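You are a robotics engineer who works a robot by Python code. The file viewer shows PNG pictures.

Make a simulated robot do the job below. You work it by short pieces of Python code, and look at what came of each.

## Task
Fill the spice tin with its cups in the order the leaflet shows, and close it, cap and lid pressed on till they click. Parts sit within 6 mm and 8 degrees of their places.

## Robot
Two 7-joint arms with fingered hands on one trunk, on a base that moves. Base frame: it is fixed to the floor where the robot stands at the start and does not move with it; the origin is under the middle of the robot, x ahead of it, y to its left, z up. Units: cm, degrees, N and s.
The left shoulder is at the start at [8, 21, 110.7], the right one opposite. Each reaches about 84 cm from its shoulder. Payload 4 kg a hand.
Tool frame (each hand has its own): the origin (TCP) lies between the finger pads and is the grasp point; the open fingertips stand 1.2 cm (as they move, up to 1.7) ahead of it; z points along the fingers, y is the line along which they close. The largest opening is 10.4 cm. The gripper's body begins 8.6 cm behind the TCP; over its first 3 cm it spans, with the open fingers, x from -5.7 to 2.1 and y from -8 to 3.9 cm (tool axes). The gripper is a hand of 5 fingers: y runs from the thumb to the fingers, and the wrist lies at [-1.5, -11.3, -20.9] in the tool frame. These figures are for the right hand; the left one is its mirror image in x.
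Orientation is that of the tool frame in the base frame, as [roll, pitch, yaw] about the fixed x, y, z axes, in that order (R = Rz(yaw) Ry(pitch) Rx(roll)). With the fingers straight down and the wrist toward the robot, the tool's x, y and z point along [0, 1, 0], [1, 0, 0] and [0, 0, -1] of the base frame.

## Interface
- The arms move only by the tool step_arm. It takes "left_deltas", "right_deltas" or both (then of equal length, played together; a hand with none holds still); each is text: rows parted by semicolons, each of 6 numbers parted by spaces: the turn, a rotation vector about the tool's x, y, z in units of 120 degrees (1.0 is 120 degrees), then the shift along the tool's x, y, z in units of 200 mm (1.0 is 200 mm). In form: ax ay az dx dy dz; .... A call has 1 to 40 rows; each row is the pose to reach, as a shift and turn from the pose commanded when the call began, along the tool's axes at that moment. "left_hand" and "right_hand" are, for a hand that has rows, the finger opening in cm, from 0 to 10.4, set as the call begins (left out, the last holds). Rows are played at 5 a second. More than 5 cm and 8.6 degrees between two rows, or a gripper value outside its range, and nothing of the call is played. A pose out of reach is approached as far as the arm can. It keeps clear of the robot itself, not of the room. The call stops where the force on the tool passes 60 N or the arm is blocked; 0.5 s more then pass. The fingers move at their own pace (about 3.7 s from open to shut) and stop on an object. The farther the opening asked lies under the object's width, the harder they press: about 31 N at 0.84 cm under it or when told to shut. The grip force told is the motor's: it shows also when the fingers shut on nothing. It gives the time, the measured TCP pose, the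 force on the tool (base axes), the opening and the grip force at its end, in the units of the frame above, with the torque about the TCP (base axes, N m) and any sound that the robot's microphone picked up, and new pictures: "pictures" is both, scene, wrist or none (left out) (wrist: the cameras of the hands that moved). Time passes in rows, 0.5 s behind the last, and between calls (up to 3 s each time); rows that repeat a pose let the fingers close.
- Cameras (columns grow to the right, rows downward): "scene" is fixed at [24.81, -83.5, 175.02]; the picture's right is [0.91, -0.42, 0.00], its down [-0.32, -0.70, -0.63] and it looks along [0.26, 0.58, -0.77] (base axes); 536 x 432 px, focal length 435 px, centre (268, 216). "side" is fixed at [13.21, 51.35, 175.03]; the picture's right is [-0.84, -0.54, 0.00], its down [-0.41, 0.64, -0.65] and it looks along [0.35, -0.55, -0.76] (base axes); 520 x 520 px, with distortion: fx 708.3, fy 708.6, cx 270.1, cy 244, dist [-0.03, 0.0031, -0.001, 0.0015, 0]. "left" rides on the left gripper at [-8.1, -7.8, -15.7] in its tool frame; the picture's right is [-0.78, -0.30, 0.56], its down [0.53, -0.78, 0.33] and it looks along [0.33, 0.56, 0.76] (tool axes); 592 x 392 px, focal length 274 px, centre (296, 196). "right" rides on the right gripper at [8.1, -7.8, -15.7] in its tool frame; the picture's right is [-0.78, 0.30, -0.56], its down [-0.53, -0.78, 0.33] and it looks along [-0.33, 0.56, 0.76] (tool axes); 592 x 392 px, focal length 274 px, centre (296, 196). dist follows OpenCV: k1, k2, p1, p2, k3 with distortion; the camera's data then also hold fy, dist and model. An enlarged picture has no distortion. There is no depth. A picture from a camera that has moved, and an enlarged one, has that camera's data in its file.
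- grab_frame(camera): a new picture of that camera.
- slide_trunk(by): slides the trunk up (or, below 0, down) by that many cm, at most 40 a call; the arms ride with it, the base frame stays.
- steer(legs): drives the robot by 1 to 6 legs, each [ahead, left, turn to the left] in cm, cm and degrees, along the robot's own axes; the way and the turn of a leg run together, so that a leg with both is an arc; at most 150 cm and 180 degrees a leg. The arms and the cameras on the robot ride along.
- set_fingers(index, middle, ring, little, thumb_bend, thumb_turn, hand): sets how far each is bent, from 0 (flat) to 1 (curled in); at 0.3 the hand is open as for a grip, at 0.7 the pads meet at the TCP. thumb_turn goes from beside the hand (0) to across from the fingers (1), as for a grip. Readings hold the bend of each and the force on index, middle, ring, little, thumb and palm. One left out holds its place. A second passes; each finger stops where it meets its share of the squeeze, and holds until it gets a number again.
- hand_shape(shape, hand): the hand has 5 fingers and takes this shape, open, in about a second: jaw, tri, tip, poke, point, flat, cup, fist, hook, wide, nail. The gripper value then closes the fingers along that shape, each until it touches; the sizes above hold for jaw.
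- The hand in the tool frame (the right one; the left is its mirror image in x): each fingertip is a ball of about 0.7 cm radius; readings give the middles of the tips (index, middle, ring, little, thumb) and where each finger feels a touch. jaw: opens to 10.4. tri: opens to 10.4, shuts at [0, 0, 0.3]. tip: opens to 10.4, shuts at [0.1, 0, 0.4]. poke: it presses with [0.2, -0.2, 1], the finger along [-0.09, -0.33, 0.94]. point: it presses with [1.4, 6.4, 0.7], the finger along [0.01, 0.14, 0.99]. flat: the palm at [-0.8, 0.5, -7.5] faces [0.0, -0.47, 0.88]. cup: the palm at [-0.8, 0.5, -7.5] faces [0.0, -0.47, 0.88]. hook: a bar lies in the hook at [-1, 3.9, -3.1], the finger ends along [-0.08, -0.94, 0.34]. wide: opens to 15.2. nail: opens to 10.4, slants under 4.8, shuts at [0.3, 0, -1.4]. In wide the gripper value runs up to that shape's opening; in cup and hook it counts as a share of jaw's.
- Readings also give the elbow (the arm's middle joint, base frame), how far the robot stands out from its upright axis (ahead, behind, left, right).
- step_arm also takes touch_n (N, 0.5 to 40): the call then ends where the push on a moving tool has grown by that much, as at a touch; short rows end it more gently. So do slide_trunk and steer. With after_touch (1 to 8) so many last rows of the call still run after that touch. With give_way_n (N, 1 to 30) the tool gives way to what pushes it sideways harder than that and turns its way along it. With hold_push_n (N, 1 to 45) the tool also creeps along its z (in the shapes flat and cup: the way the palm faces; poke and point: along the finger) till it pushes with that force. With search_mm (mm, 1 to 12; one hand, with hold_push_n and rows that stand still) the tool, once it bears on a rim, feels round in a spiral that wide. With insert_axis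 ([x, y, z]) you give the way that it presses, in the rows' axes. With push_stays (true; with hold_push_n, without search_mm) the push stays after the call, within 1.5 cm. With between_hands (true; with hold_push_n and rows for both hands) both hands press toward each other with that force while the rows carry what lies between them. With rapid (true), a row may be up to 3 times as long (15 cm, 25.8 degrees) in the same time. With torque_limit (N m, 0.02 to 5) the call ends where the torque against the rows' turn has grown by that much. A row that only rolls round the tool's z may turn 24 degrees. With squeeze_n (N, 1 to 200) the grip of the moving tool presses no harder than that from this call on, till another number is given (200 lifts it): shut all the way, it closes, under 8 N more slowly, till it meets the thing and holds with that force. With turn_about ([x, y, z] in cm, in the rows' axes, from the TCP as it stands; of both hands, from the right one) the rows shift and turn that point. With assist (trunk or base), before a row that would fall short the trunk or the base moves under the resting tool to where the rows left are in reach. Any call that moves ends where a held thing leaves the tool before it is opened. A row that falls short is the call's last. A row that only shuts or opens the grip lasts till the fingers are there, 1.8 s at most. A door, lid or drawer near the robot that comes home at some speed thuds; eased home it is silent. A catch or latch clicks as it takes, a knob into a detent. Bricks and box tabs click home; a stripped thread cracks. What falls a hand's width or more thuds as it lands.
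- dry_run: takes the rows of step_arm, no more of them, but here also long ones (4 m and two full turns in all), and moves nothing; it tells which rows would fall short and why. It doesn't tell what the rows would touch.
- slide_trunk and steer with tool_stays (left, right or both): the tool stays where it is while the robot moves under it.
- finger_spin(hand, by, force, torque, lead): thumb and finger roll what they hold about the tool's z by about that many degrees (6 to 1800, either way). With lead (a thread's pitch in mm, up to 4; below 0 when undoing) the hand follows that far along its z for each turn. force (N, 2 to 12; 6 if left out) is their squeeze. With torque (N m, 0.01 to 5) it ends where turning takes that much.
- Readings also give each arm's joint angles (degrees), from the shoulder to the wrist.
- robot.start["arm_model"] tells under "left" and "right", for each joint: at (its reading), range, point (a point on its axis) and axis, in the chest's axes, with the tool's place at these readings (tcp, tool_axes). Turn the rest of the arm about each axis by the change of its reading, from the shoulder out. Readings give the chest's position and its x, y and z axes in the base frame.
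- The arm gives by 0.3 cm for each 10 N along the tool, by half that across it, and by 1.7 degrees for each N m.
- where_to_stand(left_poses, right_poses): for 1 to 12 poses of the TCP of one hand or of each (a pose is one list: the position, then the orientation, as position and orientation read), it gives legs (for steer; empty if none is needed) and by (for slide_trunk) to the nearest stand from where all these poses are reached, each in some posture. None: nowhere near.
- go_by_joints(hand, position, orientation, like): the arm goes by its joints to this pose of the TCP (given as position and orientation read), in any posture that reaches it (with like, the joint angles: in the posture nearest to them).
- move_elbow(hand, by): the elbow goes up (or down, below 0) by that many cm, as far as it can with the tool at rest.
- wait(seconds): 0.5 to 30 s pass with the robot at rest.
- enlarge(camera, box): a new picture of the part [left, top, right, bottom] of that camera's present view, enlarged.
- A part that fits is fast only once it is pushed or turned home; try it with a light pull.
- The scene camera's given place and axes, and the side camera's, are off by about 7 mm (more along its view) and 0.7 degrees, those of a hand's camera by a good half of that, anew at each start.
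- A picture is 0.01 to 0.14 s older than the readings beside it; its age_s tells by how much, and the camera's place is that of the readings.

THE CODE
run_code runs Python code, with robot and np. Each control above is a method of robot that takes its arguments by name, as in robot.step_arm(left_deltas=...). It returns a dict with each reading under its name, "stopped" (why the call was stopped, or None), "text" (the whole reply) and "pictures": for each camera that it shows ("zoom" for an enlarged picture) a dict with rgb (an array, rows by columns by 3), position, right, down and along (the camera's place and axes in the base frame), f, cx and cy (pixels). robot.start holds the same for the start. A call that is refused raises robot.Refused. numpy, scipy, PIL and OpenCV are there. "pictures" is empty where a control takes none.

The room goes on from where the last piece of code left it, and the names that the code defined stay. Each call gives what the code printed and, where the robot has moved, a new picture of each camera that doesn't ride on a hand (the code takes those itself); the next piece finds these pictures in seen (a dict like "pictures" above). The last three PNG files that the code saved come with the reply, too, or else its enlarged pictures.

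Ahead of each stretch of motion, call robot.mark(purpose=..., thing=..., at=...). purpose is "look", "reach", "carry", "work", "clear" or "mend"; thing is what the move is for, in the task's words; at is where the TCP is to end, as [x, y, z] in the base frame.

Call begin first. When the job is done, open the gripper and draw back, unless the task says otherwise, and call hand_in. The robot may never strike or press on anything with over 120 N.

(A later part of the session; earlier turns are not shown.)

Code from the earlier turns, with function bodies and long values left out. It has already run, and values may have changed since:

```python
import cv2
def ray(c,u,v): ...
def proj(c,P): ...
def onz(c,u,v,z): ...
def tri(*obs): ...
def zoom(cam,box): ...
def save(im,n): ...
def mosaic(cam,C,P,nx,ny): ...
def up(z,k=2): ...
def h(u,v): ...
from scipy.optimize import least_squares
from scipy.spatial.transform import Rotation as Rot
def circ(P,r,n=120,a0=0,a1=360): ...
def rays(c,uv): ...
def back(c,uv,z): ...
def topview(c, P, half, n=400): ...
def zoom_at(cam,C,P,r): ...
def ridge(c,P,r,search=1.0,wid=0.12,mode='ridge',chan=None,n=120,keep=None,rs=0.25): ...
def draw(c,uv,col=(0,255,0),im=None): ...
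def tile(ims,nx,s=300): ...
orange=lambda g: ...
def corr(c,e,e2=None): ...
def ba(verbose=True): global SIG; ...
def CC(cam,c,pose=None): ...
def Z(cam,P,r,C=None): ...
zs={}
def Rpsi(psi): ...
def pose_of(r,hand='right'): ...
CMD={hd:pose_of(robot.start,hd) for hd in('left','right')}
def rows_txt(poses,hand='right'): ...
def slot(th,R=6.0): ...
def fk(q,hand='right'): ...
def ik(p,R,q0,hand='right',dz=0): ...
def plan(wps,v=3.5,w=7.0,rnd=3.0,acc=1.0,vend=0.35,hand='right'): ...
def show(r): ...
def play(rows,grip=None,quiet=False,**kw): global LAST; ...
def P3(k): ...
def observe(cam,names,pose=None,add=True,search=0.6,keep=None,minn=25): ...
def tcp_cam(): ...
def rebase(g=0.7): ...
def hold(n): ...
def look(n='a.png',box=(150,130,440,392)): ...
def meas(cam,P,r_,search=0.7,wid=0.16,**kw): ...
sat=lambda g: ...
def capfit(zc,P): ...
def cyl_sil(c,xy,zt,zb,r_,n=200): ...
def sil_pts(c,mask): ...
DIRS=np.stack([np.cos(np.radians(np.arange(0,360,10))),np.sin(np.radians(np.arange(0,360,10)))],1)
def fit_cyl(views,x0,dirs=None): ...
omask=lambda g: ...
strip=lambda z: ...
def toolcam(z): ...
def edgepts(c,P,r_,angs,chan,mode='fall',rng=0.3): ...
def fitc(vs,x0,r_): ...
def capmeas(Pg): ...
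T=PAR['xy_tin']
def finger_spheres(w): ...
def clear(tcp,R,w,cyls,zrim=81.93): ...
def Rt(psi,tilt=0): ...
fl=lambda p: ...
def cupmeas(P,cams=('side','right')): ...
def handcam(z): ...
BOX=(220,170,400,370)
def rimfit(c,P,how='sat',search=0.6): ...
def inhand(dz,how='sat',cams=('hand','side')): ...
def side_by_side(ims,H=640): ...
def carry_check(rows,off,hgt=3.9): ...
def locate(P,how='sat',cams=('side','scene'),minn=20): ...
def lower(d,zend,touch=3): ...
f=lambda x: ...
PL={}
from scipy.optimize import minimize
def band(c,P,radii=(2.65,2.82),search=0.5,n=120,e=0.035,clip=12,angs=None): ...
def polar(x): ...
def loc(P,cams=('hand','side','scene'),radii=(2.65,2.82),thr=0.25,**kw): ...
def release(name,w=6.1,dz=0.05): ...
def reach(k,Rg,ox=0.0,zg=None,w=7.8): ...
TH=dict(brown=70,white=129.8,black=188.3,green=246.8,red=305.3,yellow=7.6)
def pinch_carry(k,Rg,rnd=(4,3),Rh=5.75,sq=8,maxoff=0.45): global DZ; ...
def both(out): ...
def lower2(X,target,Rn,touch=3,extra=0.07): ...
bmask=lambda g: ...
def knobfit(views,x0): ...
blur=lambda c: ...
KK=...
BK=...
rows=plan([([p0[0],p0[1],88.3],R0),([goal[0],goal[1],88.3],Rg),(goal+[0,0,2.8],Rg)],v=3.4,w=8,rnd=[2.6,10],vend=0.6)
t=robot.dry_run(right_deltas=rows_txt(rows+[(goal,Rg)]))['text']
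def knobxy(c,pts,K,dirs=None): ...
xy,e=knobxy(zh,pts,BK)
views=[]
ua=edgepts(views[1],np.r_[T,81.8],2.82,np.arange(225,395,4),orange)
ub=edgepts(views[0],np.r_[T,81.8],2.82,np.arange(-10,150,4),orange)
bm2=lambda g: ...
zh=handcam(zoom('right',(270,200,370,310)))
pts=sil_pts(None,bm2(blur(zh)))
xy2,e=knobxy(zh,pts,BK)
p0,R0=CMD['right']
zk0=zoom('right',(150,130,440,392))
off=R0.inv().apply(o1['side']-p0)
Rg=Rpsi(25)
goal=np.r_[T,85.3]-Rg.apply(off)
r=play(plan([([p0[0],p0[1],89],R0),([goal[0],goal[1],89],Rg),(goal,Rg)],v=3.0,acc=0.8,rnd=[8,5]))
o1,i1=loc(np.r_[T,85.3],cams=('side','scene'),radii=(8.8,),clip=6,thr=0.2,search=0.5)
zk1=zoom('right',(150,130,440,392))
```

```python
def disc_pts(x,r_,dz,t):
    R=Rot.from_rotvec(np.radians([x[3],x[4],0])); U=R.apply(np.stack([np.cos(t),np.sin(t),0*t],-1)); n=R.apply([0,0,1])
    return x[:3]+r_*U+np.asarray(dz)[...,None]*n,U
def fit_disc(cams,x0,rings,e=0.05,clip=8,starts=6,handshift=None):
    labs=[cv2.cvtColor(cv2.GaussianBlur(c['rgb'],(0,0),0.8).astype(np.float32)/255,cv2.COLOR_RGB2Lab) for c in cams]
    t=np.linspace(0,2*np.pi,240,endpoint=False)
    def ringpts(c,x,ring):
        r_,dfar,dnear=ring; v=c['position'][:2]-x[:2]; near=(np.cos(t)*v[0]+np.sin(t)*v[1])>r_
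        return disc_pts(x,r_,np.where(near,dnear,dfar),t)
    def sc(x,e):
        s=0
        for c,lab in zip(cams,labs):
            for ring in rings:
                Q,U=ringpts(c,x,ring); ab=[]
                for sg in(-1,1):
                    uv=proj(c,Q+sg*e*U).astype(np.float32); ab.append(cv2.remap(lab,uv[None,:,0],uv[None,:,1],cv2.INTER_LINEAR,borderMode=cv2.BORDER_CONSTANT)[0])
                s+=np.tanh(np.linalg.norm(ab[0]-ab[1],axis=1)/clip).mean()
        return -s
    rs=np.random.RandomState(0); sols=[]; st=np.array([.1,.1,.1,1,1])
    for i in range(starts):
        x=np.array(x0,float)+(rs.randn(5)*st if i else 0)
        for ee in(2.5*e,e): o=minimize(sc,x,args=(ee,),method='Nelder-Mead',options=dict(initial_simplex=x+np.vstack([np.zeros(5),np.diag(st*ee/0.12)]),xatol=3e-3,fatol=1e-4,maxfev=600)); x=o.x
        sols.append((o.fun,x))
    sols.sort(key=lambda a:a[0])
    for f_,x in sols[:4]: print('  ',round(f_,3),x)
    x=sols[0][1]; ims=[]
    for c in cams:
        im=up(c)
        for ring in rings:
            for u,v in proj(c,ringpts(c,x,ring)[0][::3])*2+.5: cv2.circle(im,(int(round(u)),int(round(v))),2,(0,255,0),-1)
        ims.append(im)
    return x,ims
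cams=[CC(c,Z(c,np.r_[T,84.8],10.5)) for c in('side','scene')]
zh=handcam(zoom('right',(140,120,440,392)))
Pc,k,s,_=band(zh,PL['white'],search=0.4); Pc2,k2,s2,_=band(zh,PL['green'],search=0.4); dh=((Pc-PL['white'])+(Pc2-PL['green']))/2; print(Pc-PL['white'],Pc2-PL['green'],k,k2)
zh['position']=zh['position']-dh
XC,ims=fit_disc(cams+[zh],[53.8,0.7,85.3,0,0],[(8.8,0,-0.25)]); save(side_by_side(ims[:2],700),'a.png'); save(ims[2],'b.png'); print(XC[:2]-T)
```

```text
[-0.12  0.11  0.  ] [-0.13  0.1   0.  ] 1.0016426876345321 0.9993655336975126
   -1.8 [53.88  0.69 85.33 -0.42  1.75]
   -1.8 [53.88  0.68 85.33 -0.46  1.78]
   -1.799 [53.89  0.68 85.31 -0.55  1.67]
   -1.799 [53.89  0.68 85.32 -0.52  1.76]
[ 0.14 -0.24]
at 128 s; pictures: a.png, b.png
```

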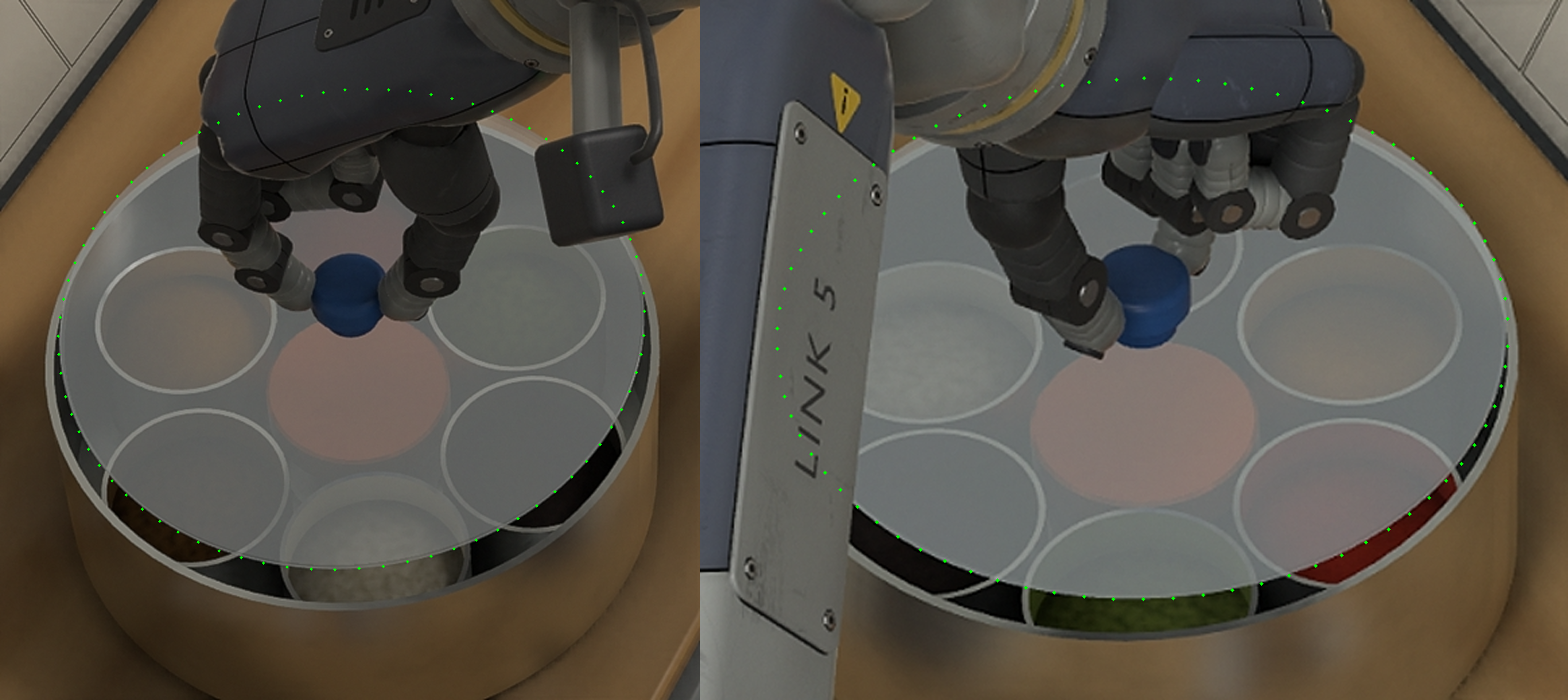

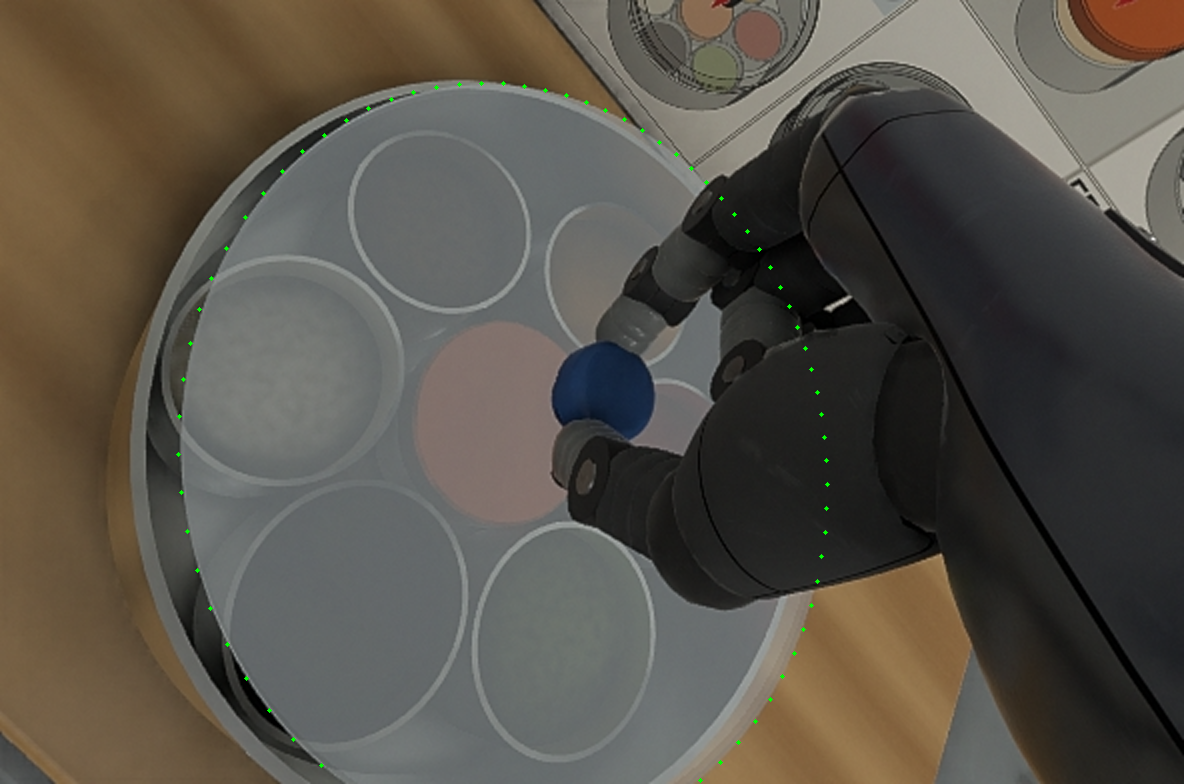

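```python
CMD['right']=(CMD['right'][0]-dh,CMD['right'][1])
p0,R0=CMD['right']; dR=Rot.from_rotvec(np.radians([XC[3],XC[4],0])).inv(); Rn=dR*R0
g=np.r_[T,0]-dR.apply(XC[:3]-p0)
r=play([(g+[0,0,z],Rn) for z in (85.25,85.0,84.6,84.15,83.7,83.25,82.85,82.55,82.35,82.22,82.15)],touch_n=3)
cams=[CC(c,Z(c,np.r_[T,83],10.5)) for c in('side','scene')]
save(side_by_side([up(c) for c in cams],700),'a.png'); z=look('b.png'); rebase(0)
```

```text
t 130.4 stop: None | pos [53.56  0.88 83.67] cmd [53.66  0.9  83.56] ori [178.3, 0.2, 115.2] F [0.0, 0.6, 0.7] T [0.01, 0.05, -0.03] w 1.9 gf 13.1 ff [11.1, 0.0, 0.0, 0.0, 11.7, 0.0]
  tips [[0.12, 1.63, 0.44], [-0.8, -0.25, -5.93], [-2.53, -0.49, -6.61], [-3.74, -0.69, -6.98], [0.14, -1.54, 0.31]] bend [0.63, 1.0, 1.0, 1.0, 0.64, 1.0]
   right_touch [[-0.05, 1.24, 0.41], None, None, None, [0.04, -1.07, 0.46]]
   right joints allow a turn about the tool's z of [70.0, -140.0]
reading [53.56  0.88 83.67] by cam [53.44  0.89 83.71] cmd [53.66  0.9  83.56]
at 130 s; pictures: scene, side, a.png, b.png
```

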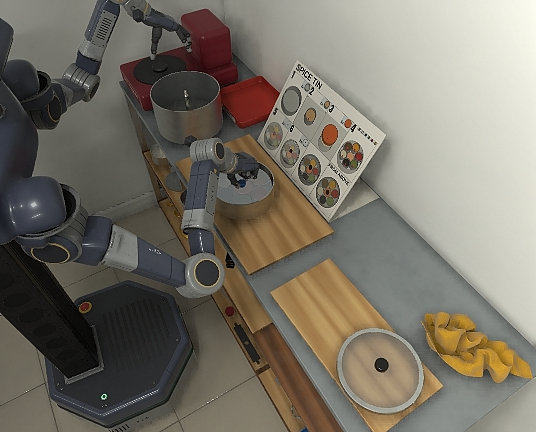

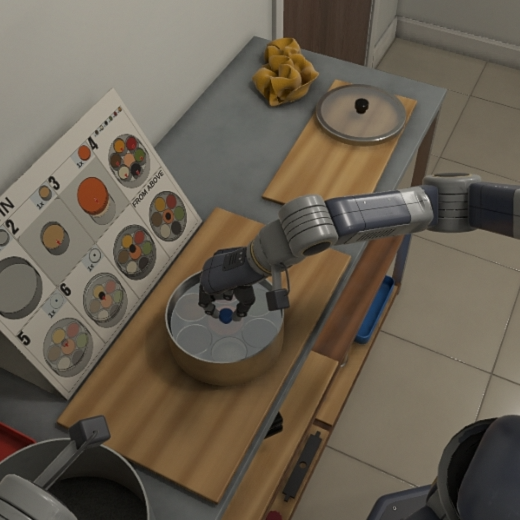

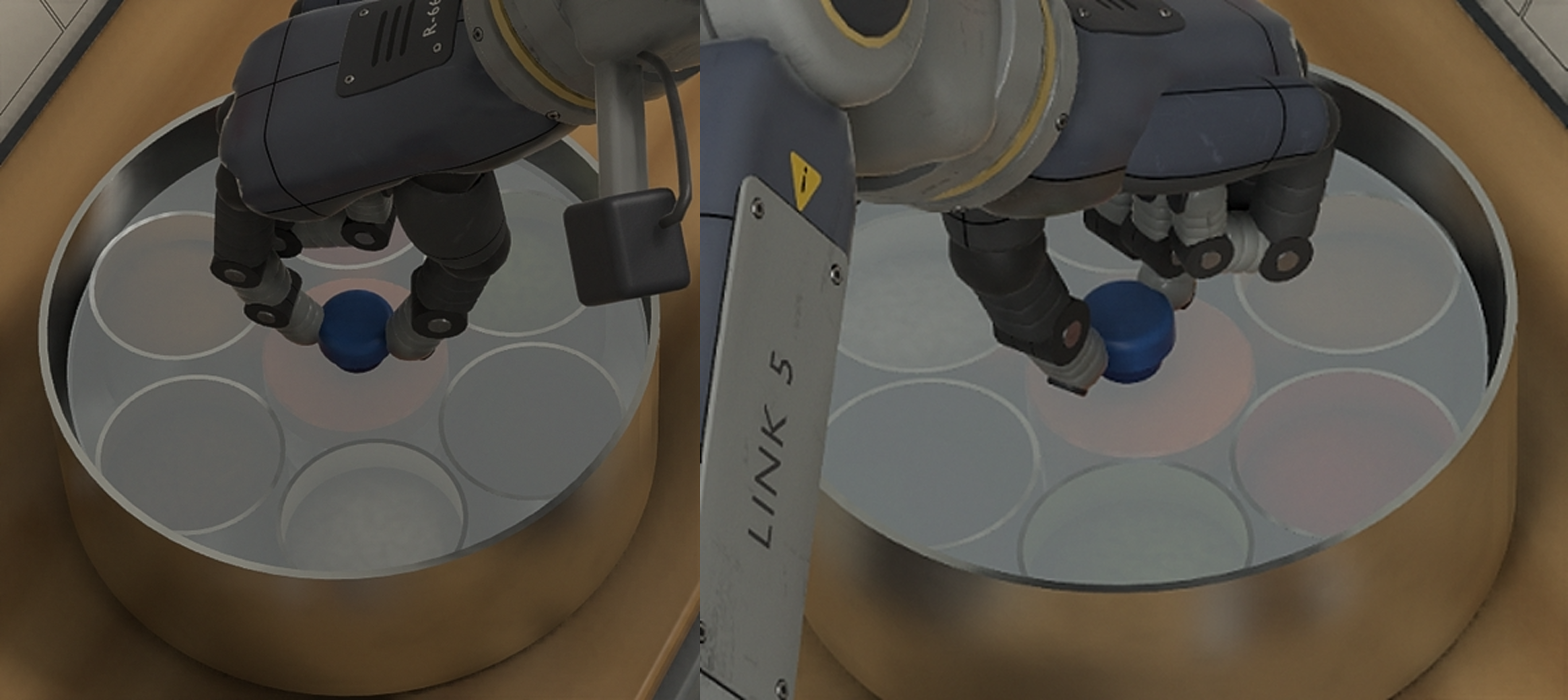

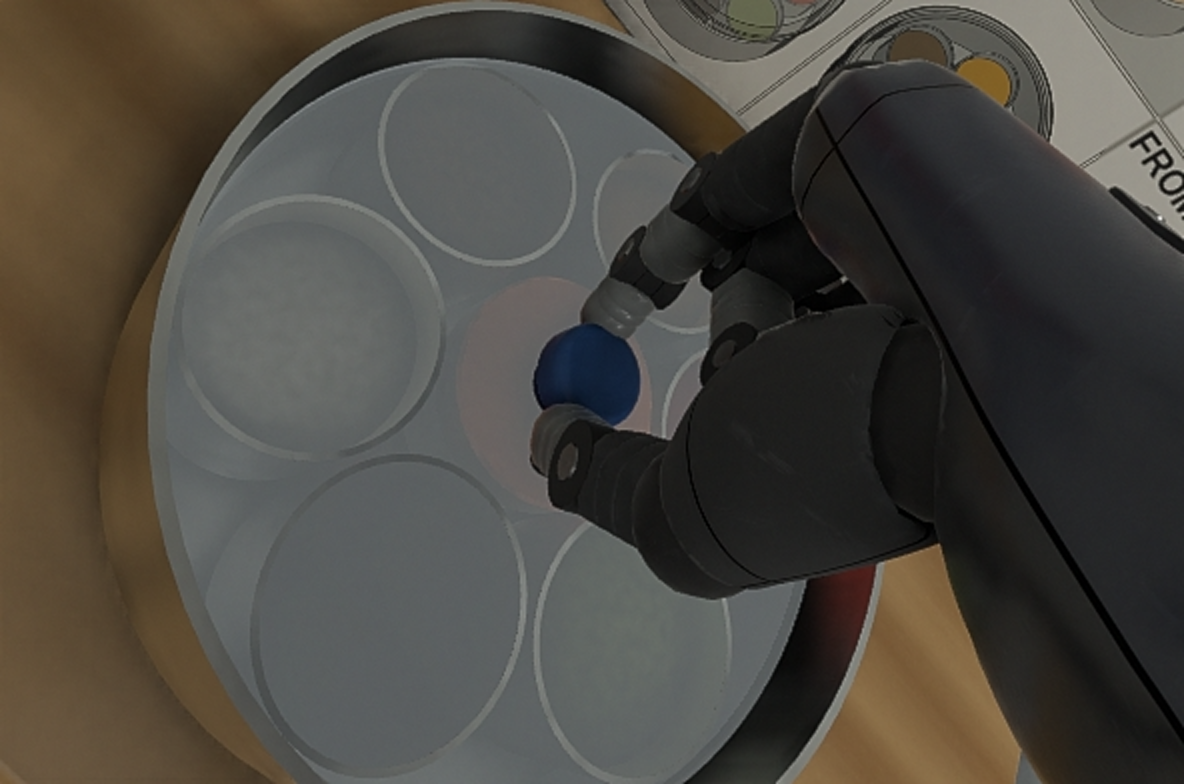

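```python
r=release('inner cover',w=4.4,dz=0.0)
p0,R0=CMD['right']; Rg=Rpsi(-20); goal=np.r_[KK[:2],80.75]-Rg.apply([0,-0.0,0])
robot.mark(purpose='reach',thing='lid (black knob)',at=fl(goal))
rows=plan([([p0[0],p0[1],89],R0),([goal[0],goal[1],88],Rg),(goal+[0,0,2.6],Rg)],v=3.8,w=8,rnd=[3.5,10],vend=0.6)
t=robot.dry_run(right_deltas=rows_txt(rows+[(goal,Rg)]))['text']; assert t.startswith('every row'),t
r=play(rows); rebase(0); print(r['right_joint angles'])
zh=handcam(zoom('right',(140,120,440,392))); Pc,k,s,im=band(zh,[KK[0],KK[1],78.66],radii=(8.557,),clip=8,search=0.5); print(Pc,k,s,Pc[:2]-KK[:2]); save(cv2.resize(im,None,fx=2,fy=2),'a.png')
cams=[CC(c,Z(c,np.r_[T,83],10.5)) for c in('side','scene')]; save(side_by_side([up(c) for c in cams],700),'b.png')
kv=[CC(c,Z(c,np.r_[T,83.3],4)) for c in('scene','side')]
print(knobfit([(c,sil_pts(None,bm2(blur(c)))) for c in kv],[*T,83.9,1.18,.94,1.69,.84]),T)
o_,_=loc(np.r_[T,84.13],cams=('side','scene'),radii=(9.04,9.24),search=0.2)
```

```text
t 132.1 stop: None | pos [53.57  0.84 83.54] cmd [53.66  0.9  83.56] ori [178.3, 0.2, 115.2] F [-0.2, 0.9, -0.3] T [-0.01, 0.01, 0.01] w 4.38 gf 0.1 ff [0.0, 0.1, 0.0, 0.1, 0.0, 0.1]
  tips [[0.01, 2.89, 0.46], [-0.98, -0.4, -4.74], [-2.49, -0.62, -5.6], [-3.71, -0.78, -6.36], [0.02, -3.02, 0.32]] bend [0.53, 0.93, 0.95, 0.97, 0.53, 1.0]
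   left_mean force [0.06, 0.2, -0.03]
   right_mean force [-0.02, 0.11, 0.46]
   right joints allow a turn about the tool's z of [70.0, -140.0]
t 137.8 stop: None | pos [ 61.15 -60.74  83.36] cmd [ 61.26 -60.71  83.35] ori [179.8, 0.0, 70.3] F [0.7, -0.1, -0.2] T [-0.03, 0.01, 0.0] w 4.38 gf 0.1 ff [0.0, 0.1, 0.0, 0.0, 0.0, 0.0]
  tips [[0.01, 2.89, 0.46], [-0.98, -0.4, -4.74], [-2.49, -0.62, -5.6], [-3.53, -0.75, -6.2], [0.02, -3.02, 0.32]] bend [0.53, 0.93, 0.95, 0.96, 0.53, 1.0]
   right joints allow a turn about the tool's z of [70.0, -20.0]
reading [ 61.15 -60.74  83.36] by cam [ 61.1  -60.75  83.29] cmd [ 61.26 -60.71  83.35]
[54.1, 71.8, -47.0, 33.6, 51.7, -59.0, -12.1]
[ 61.35 -60.84  78.66] 0.9970768635751088 0.550603985786438 [ 0.1  -0.12]
(array([53.53,  0.88, 83.96,  1.16,  0.95,  1.81,  0.74]), np.float64(0.01852968140249996)) [53.73  0.92]
  side [53.75  0.91 84.13] k 0.999 s 0.66 tool [ 55.34 -28.13  -0.78] R 0.02 th 306.9
  scene [53.72  0.93 84.13] k 0.999 s 0.59 tool [ 55.34 -28.17  -0.78] R 0.02 th 167.9
  both [53.73  0.92 84.15] 0.014 R 0.01 th 211.6
at 138 s; pictures: scene, side, a.png, b.png
```

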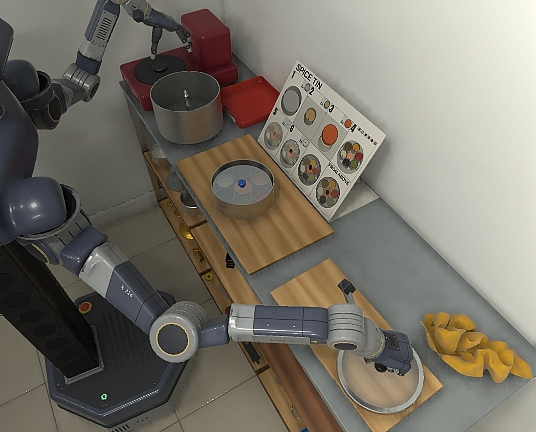

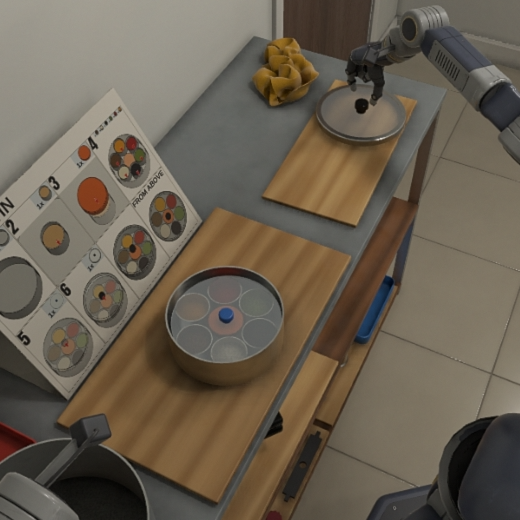

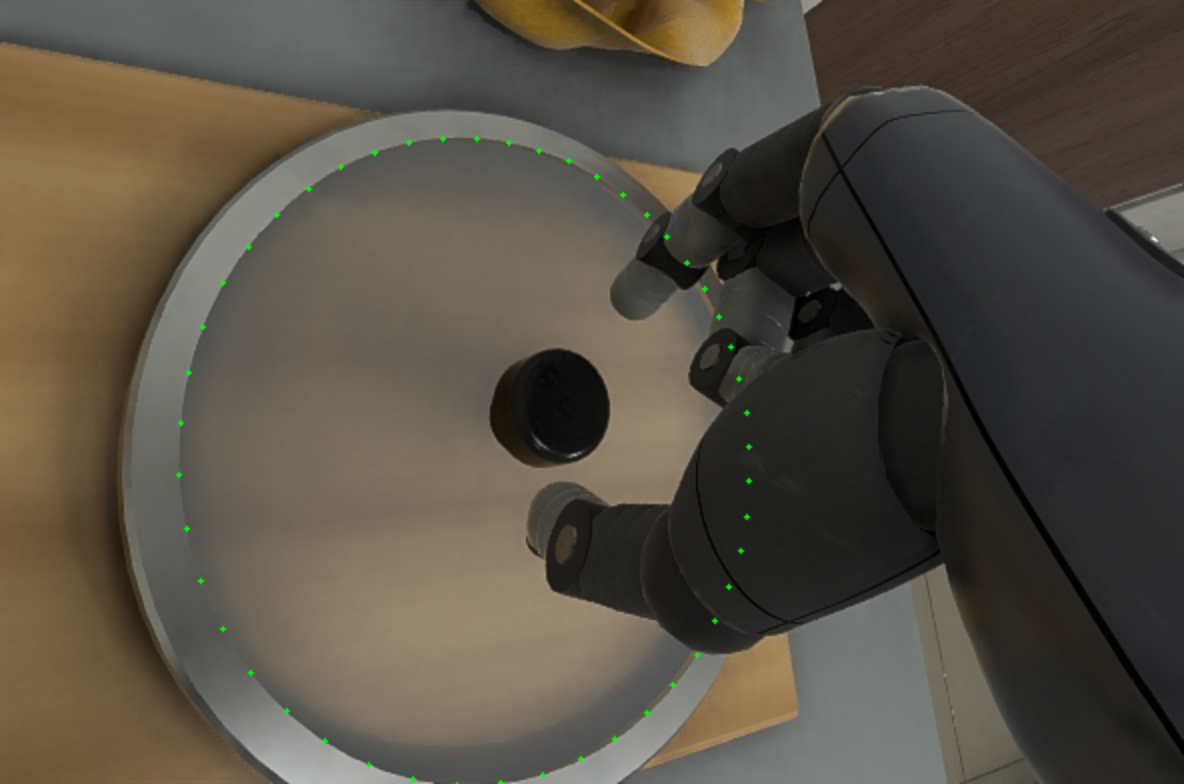

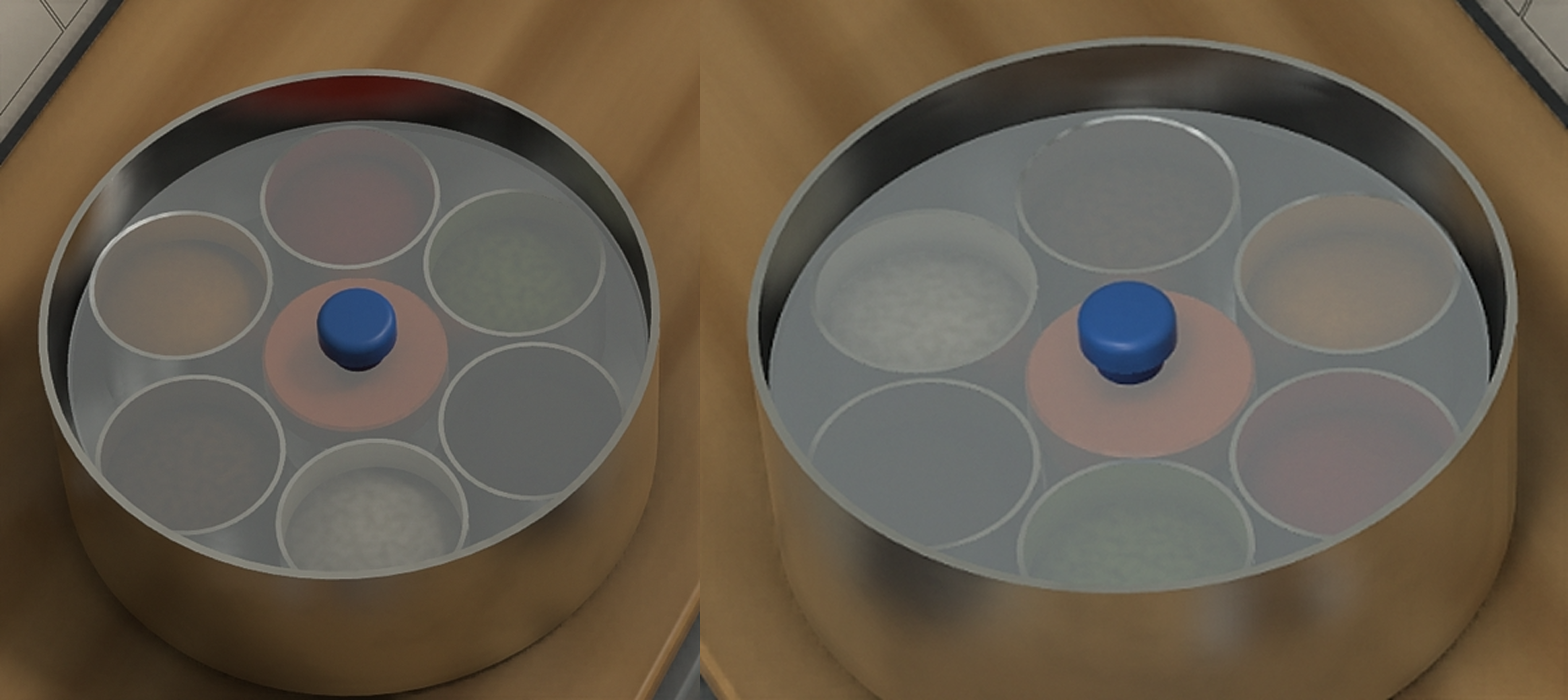

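```python
CMD['right']=(CMD['right'][0]-np.r_[Pc[:2]-KK[:2],0],CMD['right'][1])
goal=np.r_[KK[:2],80.76]
r=play(plan([(goal,Rg)],v=1.0))
zh0=handcam(zoom('right',(140,120,440,392))); Pc,k,s,im=band(zh0,[KK[0],KK[1],78.66],radii=(8.557,),clip=8,search=0.5); dt=Rg.inv().apply(Pc-goal); print(Pc,k,s,dt)
if abs(dt[0])<0.15:
    r=play(hold(1),grip=0,squeeze_n=24)
    zh=handcam(zoom('right',(140,120,440,392))); Pc,k,s,im=band(zh,[KK[0],KK[1],78.66],radii=(8.557,),clip=8,search=0.5); print(Pc,k,s,Rg.inv().apply(Pc-goal))
save(cv2.resize(im,None,fx=2,fy=2),'a.png'); save(up(Z('side',goal,5)),'b.png')
```

```text
t 138.8 stop: None | pos [ 61.32 -60.83  80.76] cmd [ 61.26 -60.71  80.76] ori [179.9, -0.1, 70.3] F [-0.3, 0.0, -0.7] T [0.04, -0.02, 0.0] w 4.38 gf 0.0 ff [0.0, 0.0, 0.0, 0.0, 0.0, 0.0]
  tips [[0.01, 2.89, 0.46], [-0.98, -0.4, -4.74], [-2.49, -0.62, -5.6], [-3.53, -0.75, -6.2], [0.02, -3.02, 0.32]] bend [0.53, 0.93, 0.95, 0.96, 0.53, 1.0]
   right joints allow a turn about the tool's z of [70.0, -20.0]
[ 61.29 -60.8   78.66] 0.9988977523594365 0.49715110659599304 [-0.07  0.06  2.1 ]
t 140.5 stop: None | pos [ 61.33 -60.84  80.79] cmd [ 61.26 -60.71  80.76] ori [179.7, -0.1, 70.2] F [-0.5, 0.5, -0.7] T [-0.05, -0.03, -0.02] w 2.17 gf 24.0 ff [22.5, 0.0, 0.1, 0.0, 22.1, 0.0]
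  tips [[0.19, 1.91, 0.43], [-0.97, -0.43, -5.18], [-2.45, -0.69, -6.02], [-3.55, -0.72, -6.62], [-0.05, -1.68, 0.32]] bend [0.6, 0.96, 0.98, 0.99, 0.62, 1.0]
   left_mean force [-0.12, -0.01, -0.12]
   right_mean force [0.0, 0.04, -0.09]
   right_touch [[0.16, 1.48, 0.46], None, None, None, [0.1, -1.3, 0.37]]
   right joints allow a turn about the tool's z of [70.0, -20.0]
[ 61.31 -60.72  78.66] 0.9980273809775269 0.48860910534858704 [0.01 0.05 2.1 ]
at 141 s; pictures: scene, side, a.png, b.png
```

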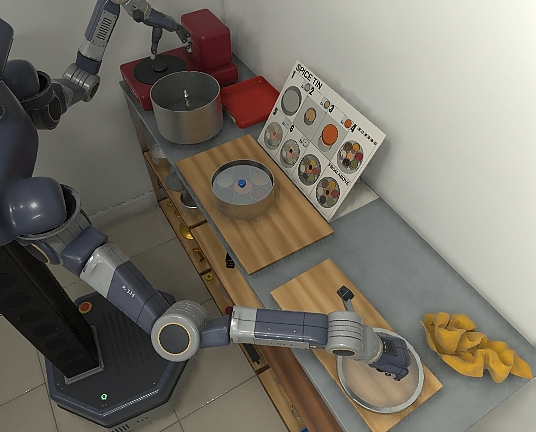

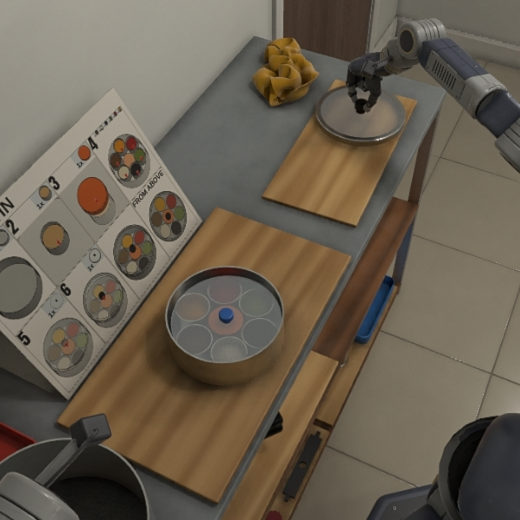

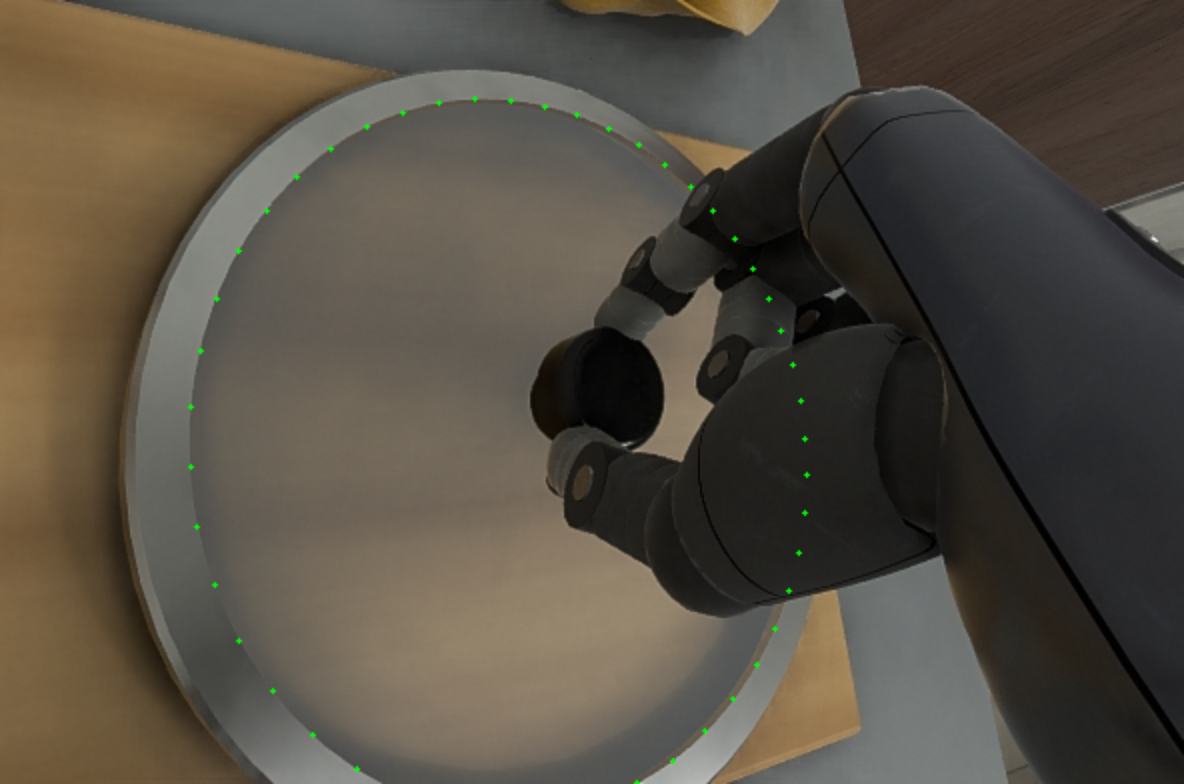

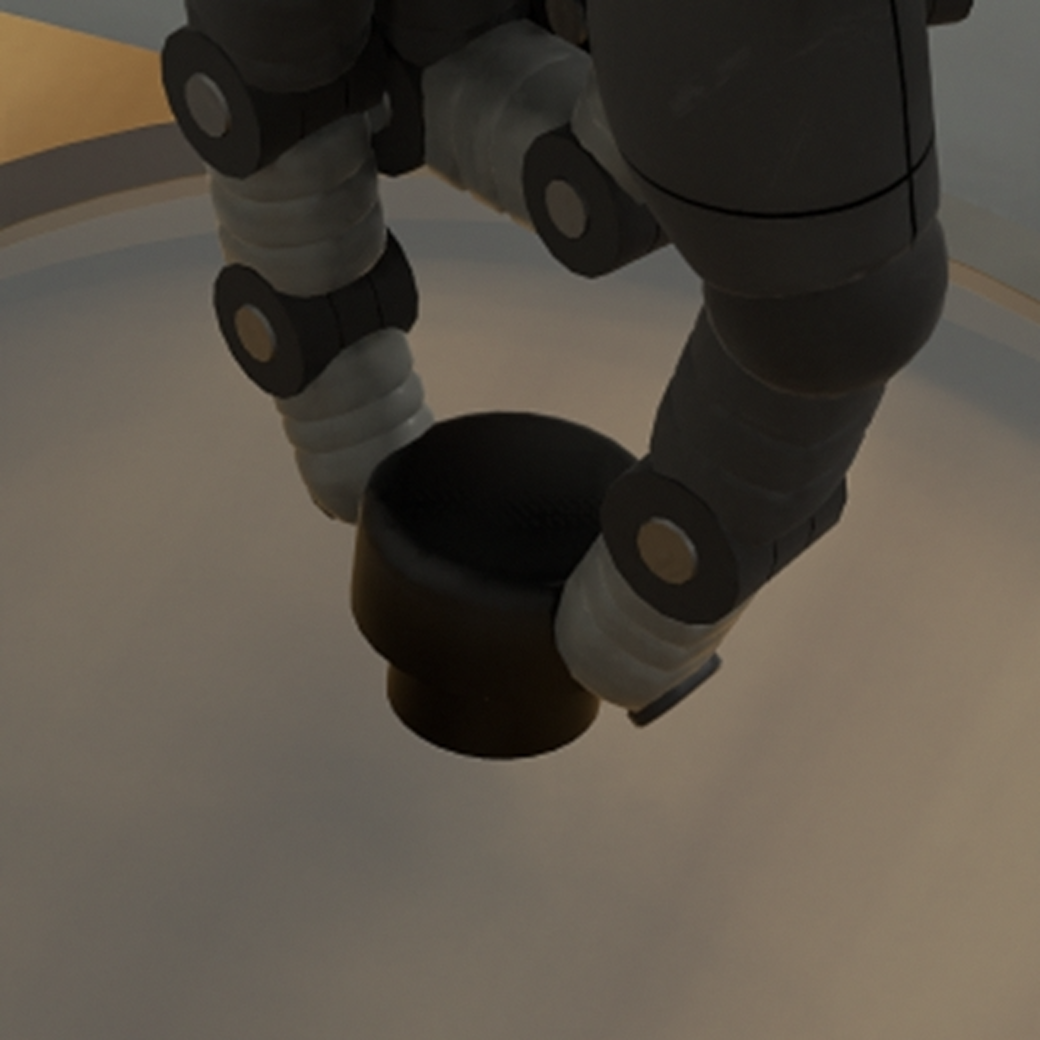

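```python
p0,R0=CMD['right']; Rg=Rpsi(25); goal=np.r_[T,88.95]
robot.mark(purpose='carry',thing='lid',at=fl(goal))
rows=plan([([p0[0],p0[1],87],R0),(np.r_[p0[:2]*.5+T*.5,91.5],Rpsi(2.5)),([goal[0],goal[1],91.5],Rg),(goal,Rg)],v=3.2,acc=0.8,rnd=[5,10,5]); print(len(rows))
t=robot.dry_run(right_deltas=rows_txt(rows))['text']; assert t.startswith('every row'),t
r=play(rows); rebase(0)
def lidmeas(x0,starts=5,n='a.png'):
    cams=[CC(c,Z(c,np.array(x0[:3])-[0,0,1.2],11)) for c in('side','scene')]
    XL,ims=fit_disc(cams,x0,[(8.557,0,0)],starts=starts); save(side_by_side(ims[:2],700),n); print('lid',XL,'off',XL[:2]-T)
    zh=handcam(zoom('right',(140,120,440,392))); return XL,zh
XL,zh=lidmeas([*T,86.85,0,0])
XH,ims=fit_disc([zh],XL,[(8.545,0,0)],starts=4); save(ims[0],'b.png')
```

```text
26
t 146.8 stop: None | pos [53.67  0.88 88.94] cmd [53.73  0.92 88.95] ori [-180.0, 0.2, 115.1] F [0.0, -0.5, -1.3] T [-0.01, 0.02, 0.01] w 2.01 gf 23.9 ff [21.7, 0.0, 0.1, 0.0, 21.8, 0.1]
  tips [[0.07, 1.96, 0.31], [-0.93, -0.24, -5.88], [-2.43, -0.37, -6.5], [-3.79, -0.61, -7.08], [0.23, -1.73, 0.25]] bend [0.6, 1.0, 1.0, 1.0, 0.62, 1.0]
   right_touch [[0.11, 1.46, 0.34], None, None, None, [0.21, -1.34, 0.32]]
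   right joints allow a turn about the tool's z of [130.0, -130.0]
reading [53.67  0.88 88.94] by cam [53.6   0.86 88.89] cmd [53.73  0.92 88.95]
   -1.091 [53.63  0.95 86.76  0.44  1.11]
   -1.091 [53.63  0.95 86.76  0.46  1.14]
   -1.091 [53.63  0.95 86.76  0.49  1.12]
   -1.091 [53.63  0.96 86.77  0.51  1.13]
lid [53.63  0.95 86.76  0.44  1.11] off [-0.1   0.03]
   -0.534 [53.7   1.03 86.82  0.54  1.27]
   -0.524 [53.73  1.04 86.66  1.34  0.77]
   -0.522 [53.71  1.03 86.68  1.49  0.85]
   -0.521 [53.71  1.02 86.7   1.57  0.97]
at 147 s; pictures: scene, side, a.png, b.png
```

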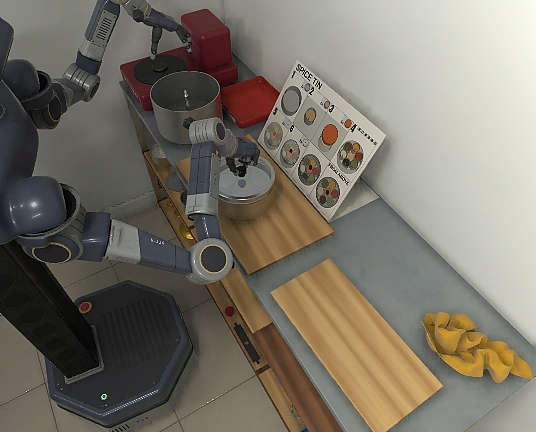

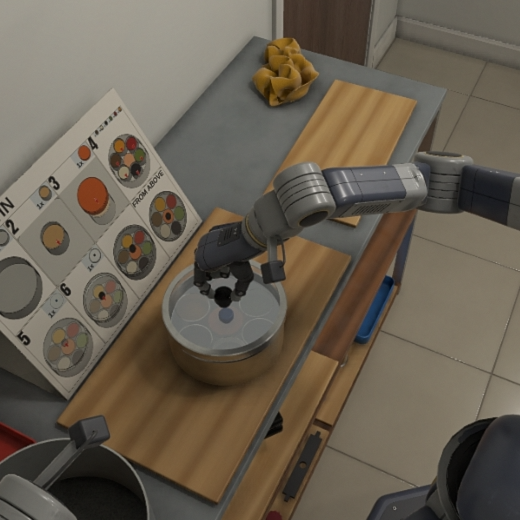

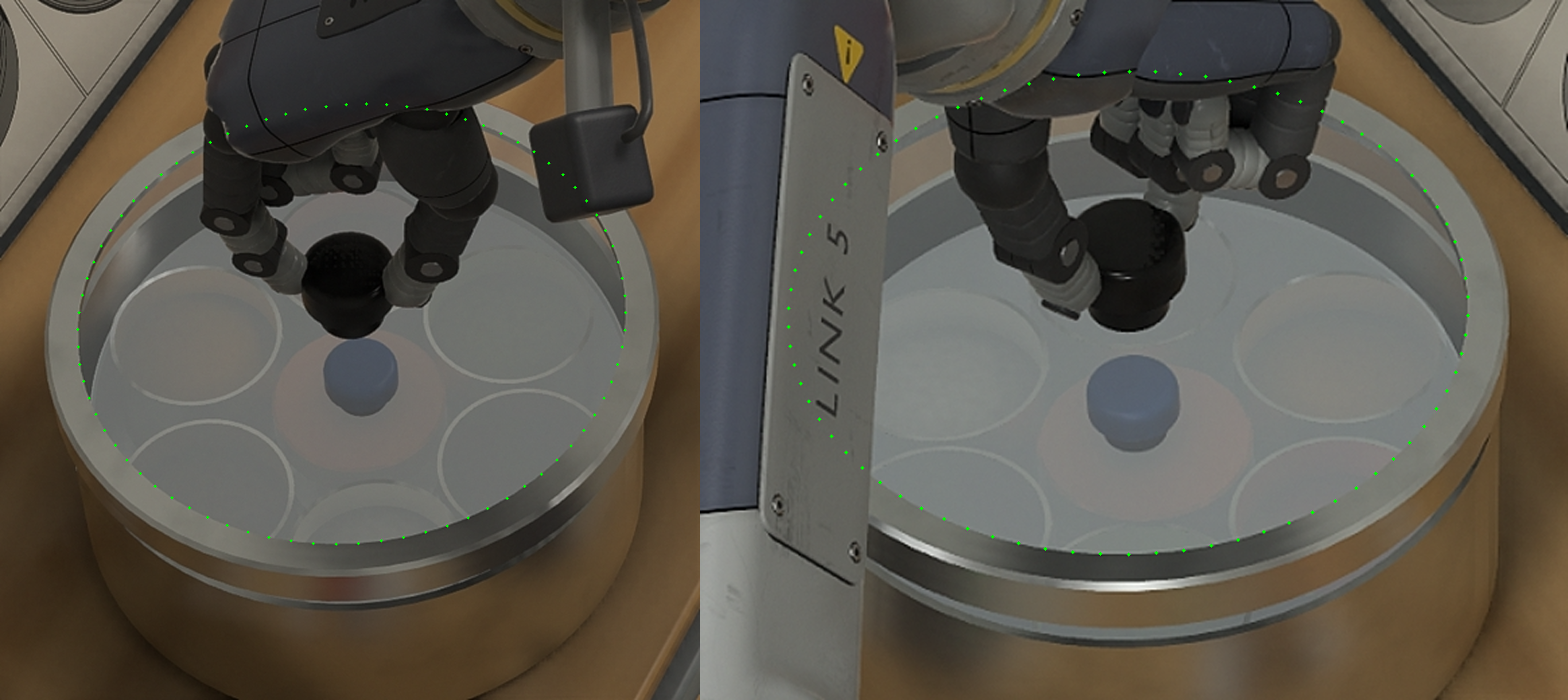

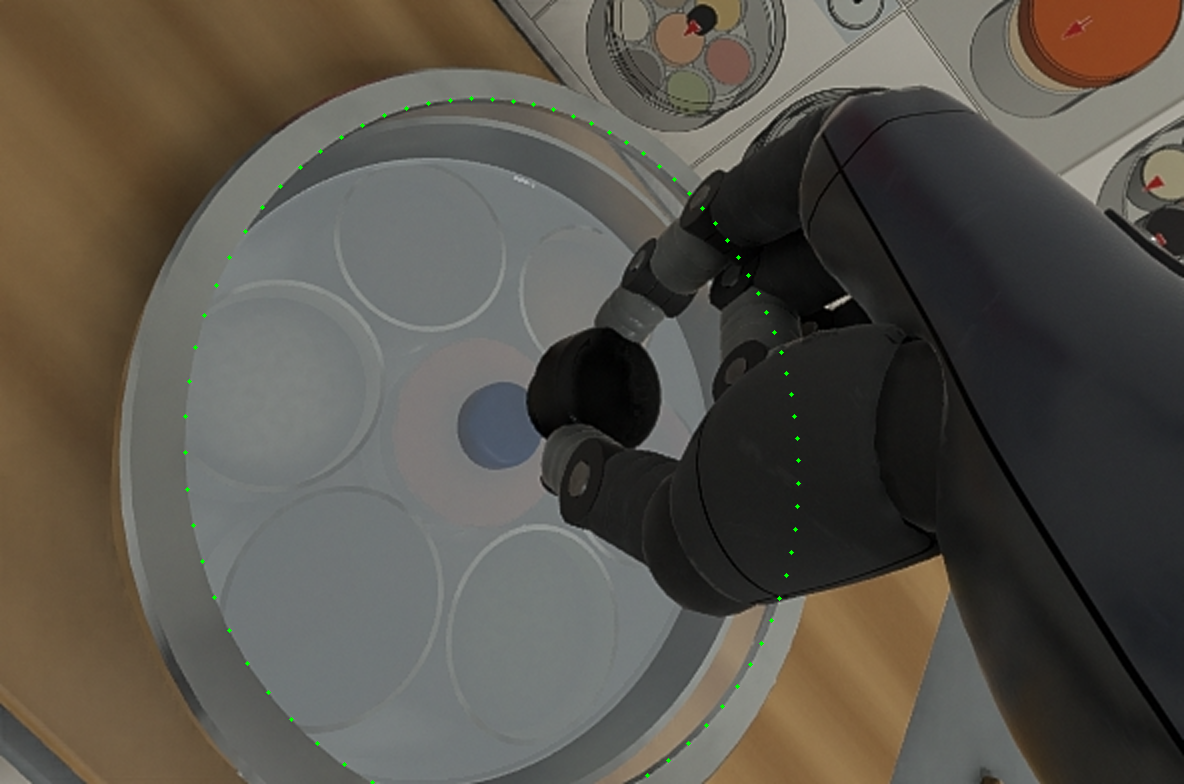

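```python
p0,R0=CMD['right']; dR=Rot.from_rotvec(np.radians([XL[3],XL[4],0])).inv(); Rn=dR*R0
g=np.r_[T,0]-dR.apply(XL[:3]-p0)
r=play([(g+[0,0,z],Rn) for z in (86.45,86.1,85.92)])
XL,zh=lidmeas([*T,85.92,0,0],starts=4)
```

```text
t 147.7 stop: None | pos [53.71  0.72 88.08] cmd [53.79  0.91 88.11] ori [179.4, 0.8, 115.2] F [1.4, 0.0, -1.1] T [0.0, 0.04, -0.04] w 2.01 gf 23.8 ff [21.7, 0.0, 0.0, 0.0, 21.8, 0.0]
  tips [[0.07, 1.96, 0.31], [-0.93, -0.24, -5.88], [-2.43, -0.37, -6.5], [-3.79, -0.61, -7.08], [0.23, -1.73, 0.25]] bend [0.6, 1.0, 1.0, 1.0, 0.62, 1.0]
   right_touch [[0.14, 1.5, 0.42], None, None, None, [0.25, -1.36, 0.25]]
   right joints allow a turn about the tool's z of [130.0, -130.0]
   -1.1 [53.75  0.84 85.91  0.13  0.36]
   -1.1 [53.75  0.84 85.91  0.15  0.36]
   -1.098 [53.75  0.84 85.92  0.05  0.46]
   -0.927 [53.68  0.96 85.96  1.51  1.  ]
lid [53.75  0.84 85.91  0.13  0.36] off [ 0.02 -0.08]
at 148 s; pictures: scene, side, a.png
```

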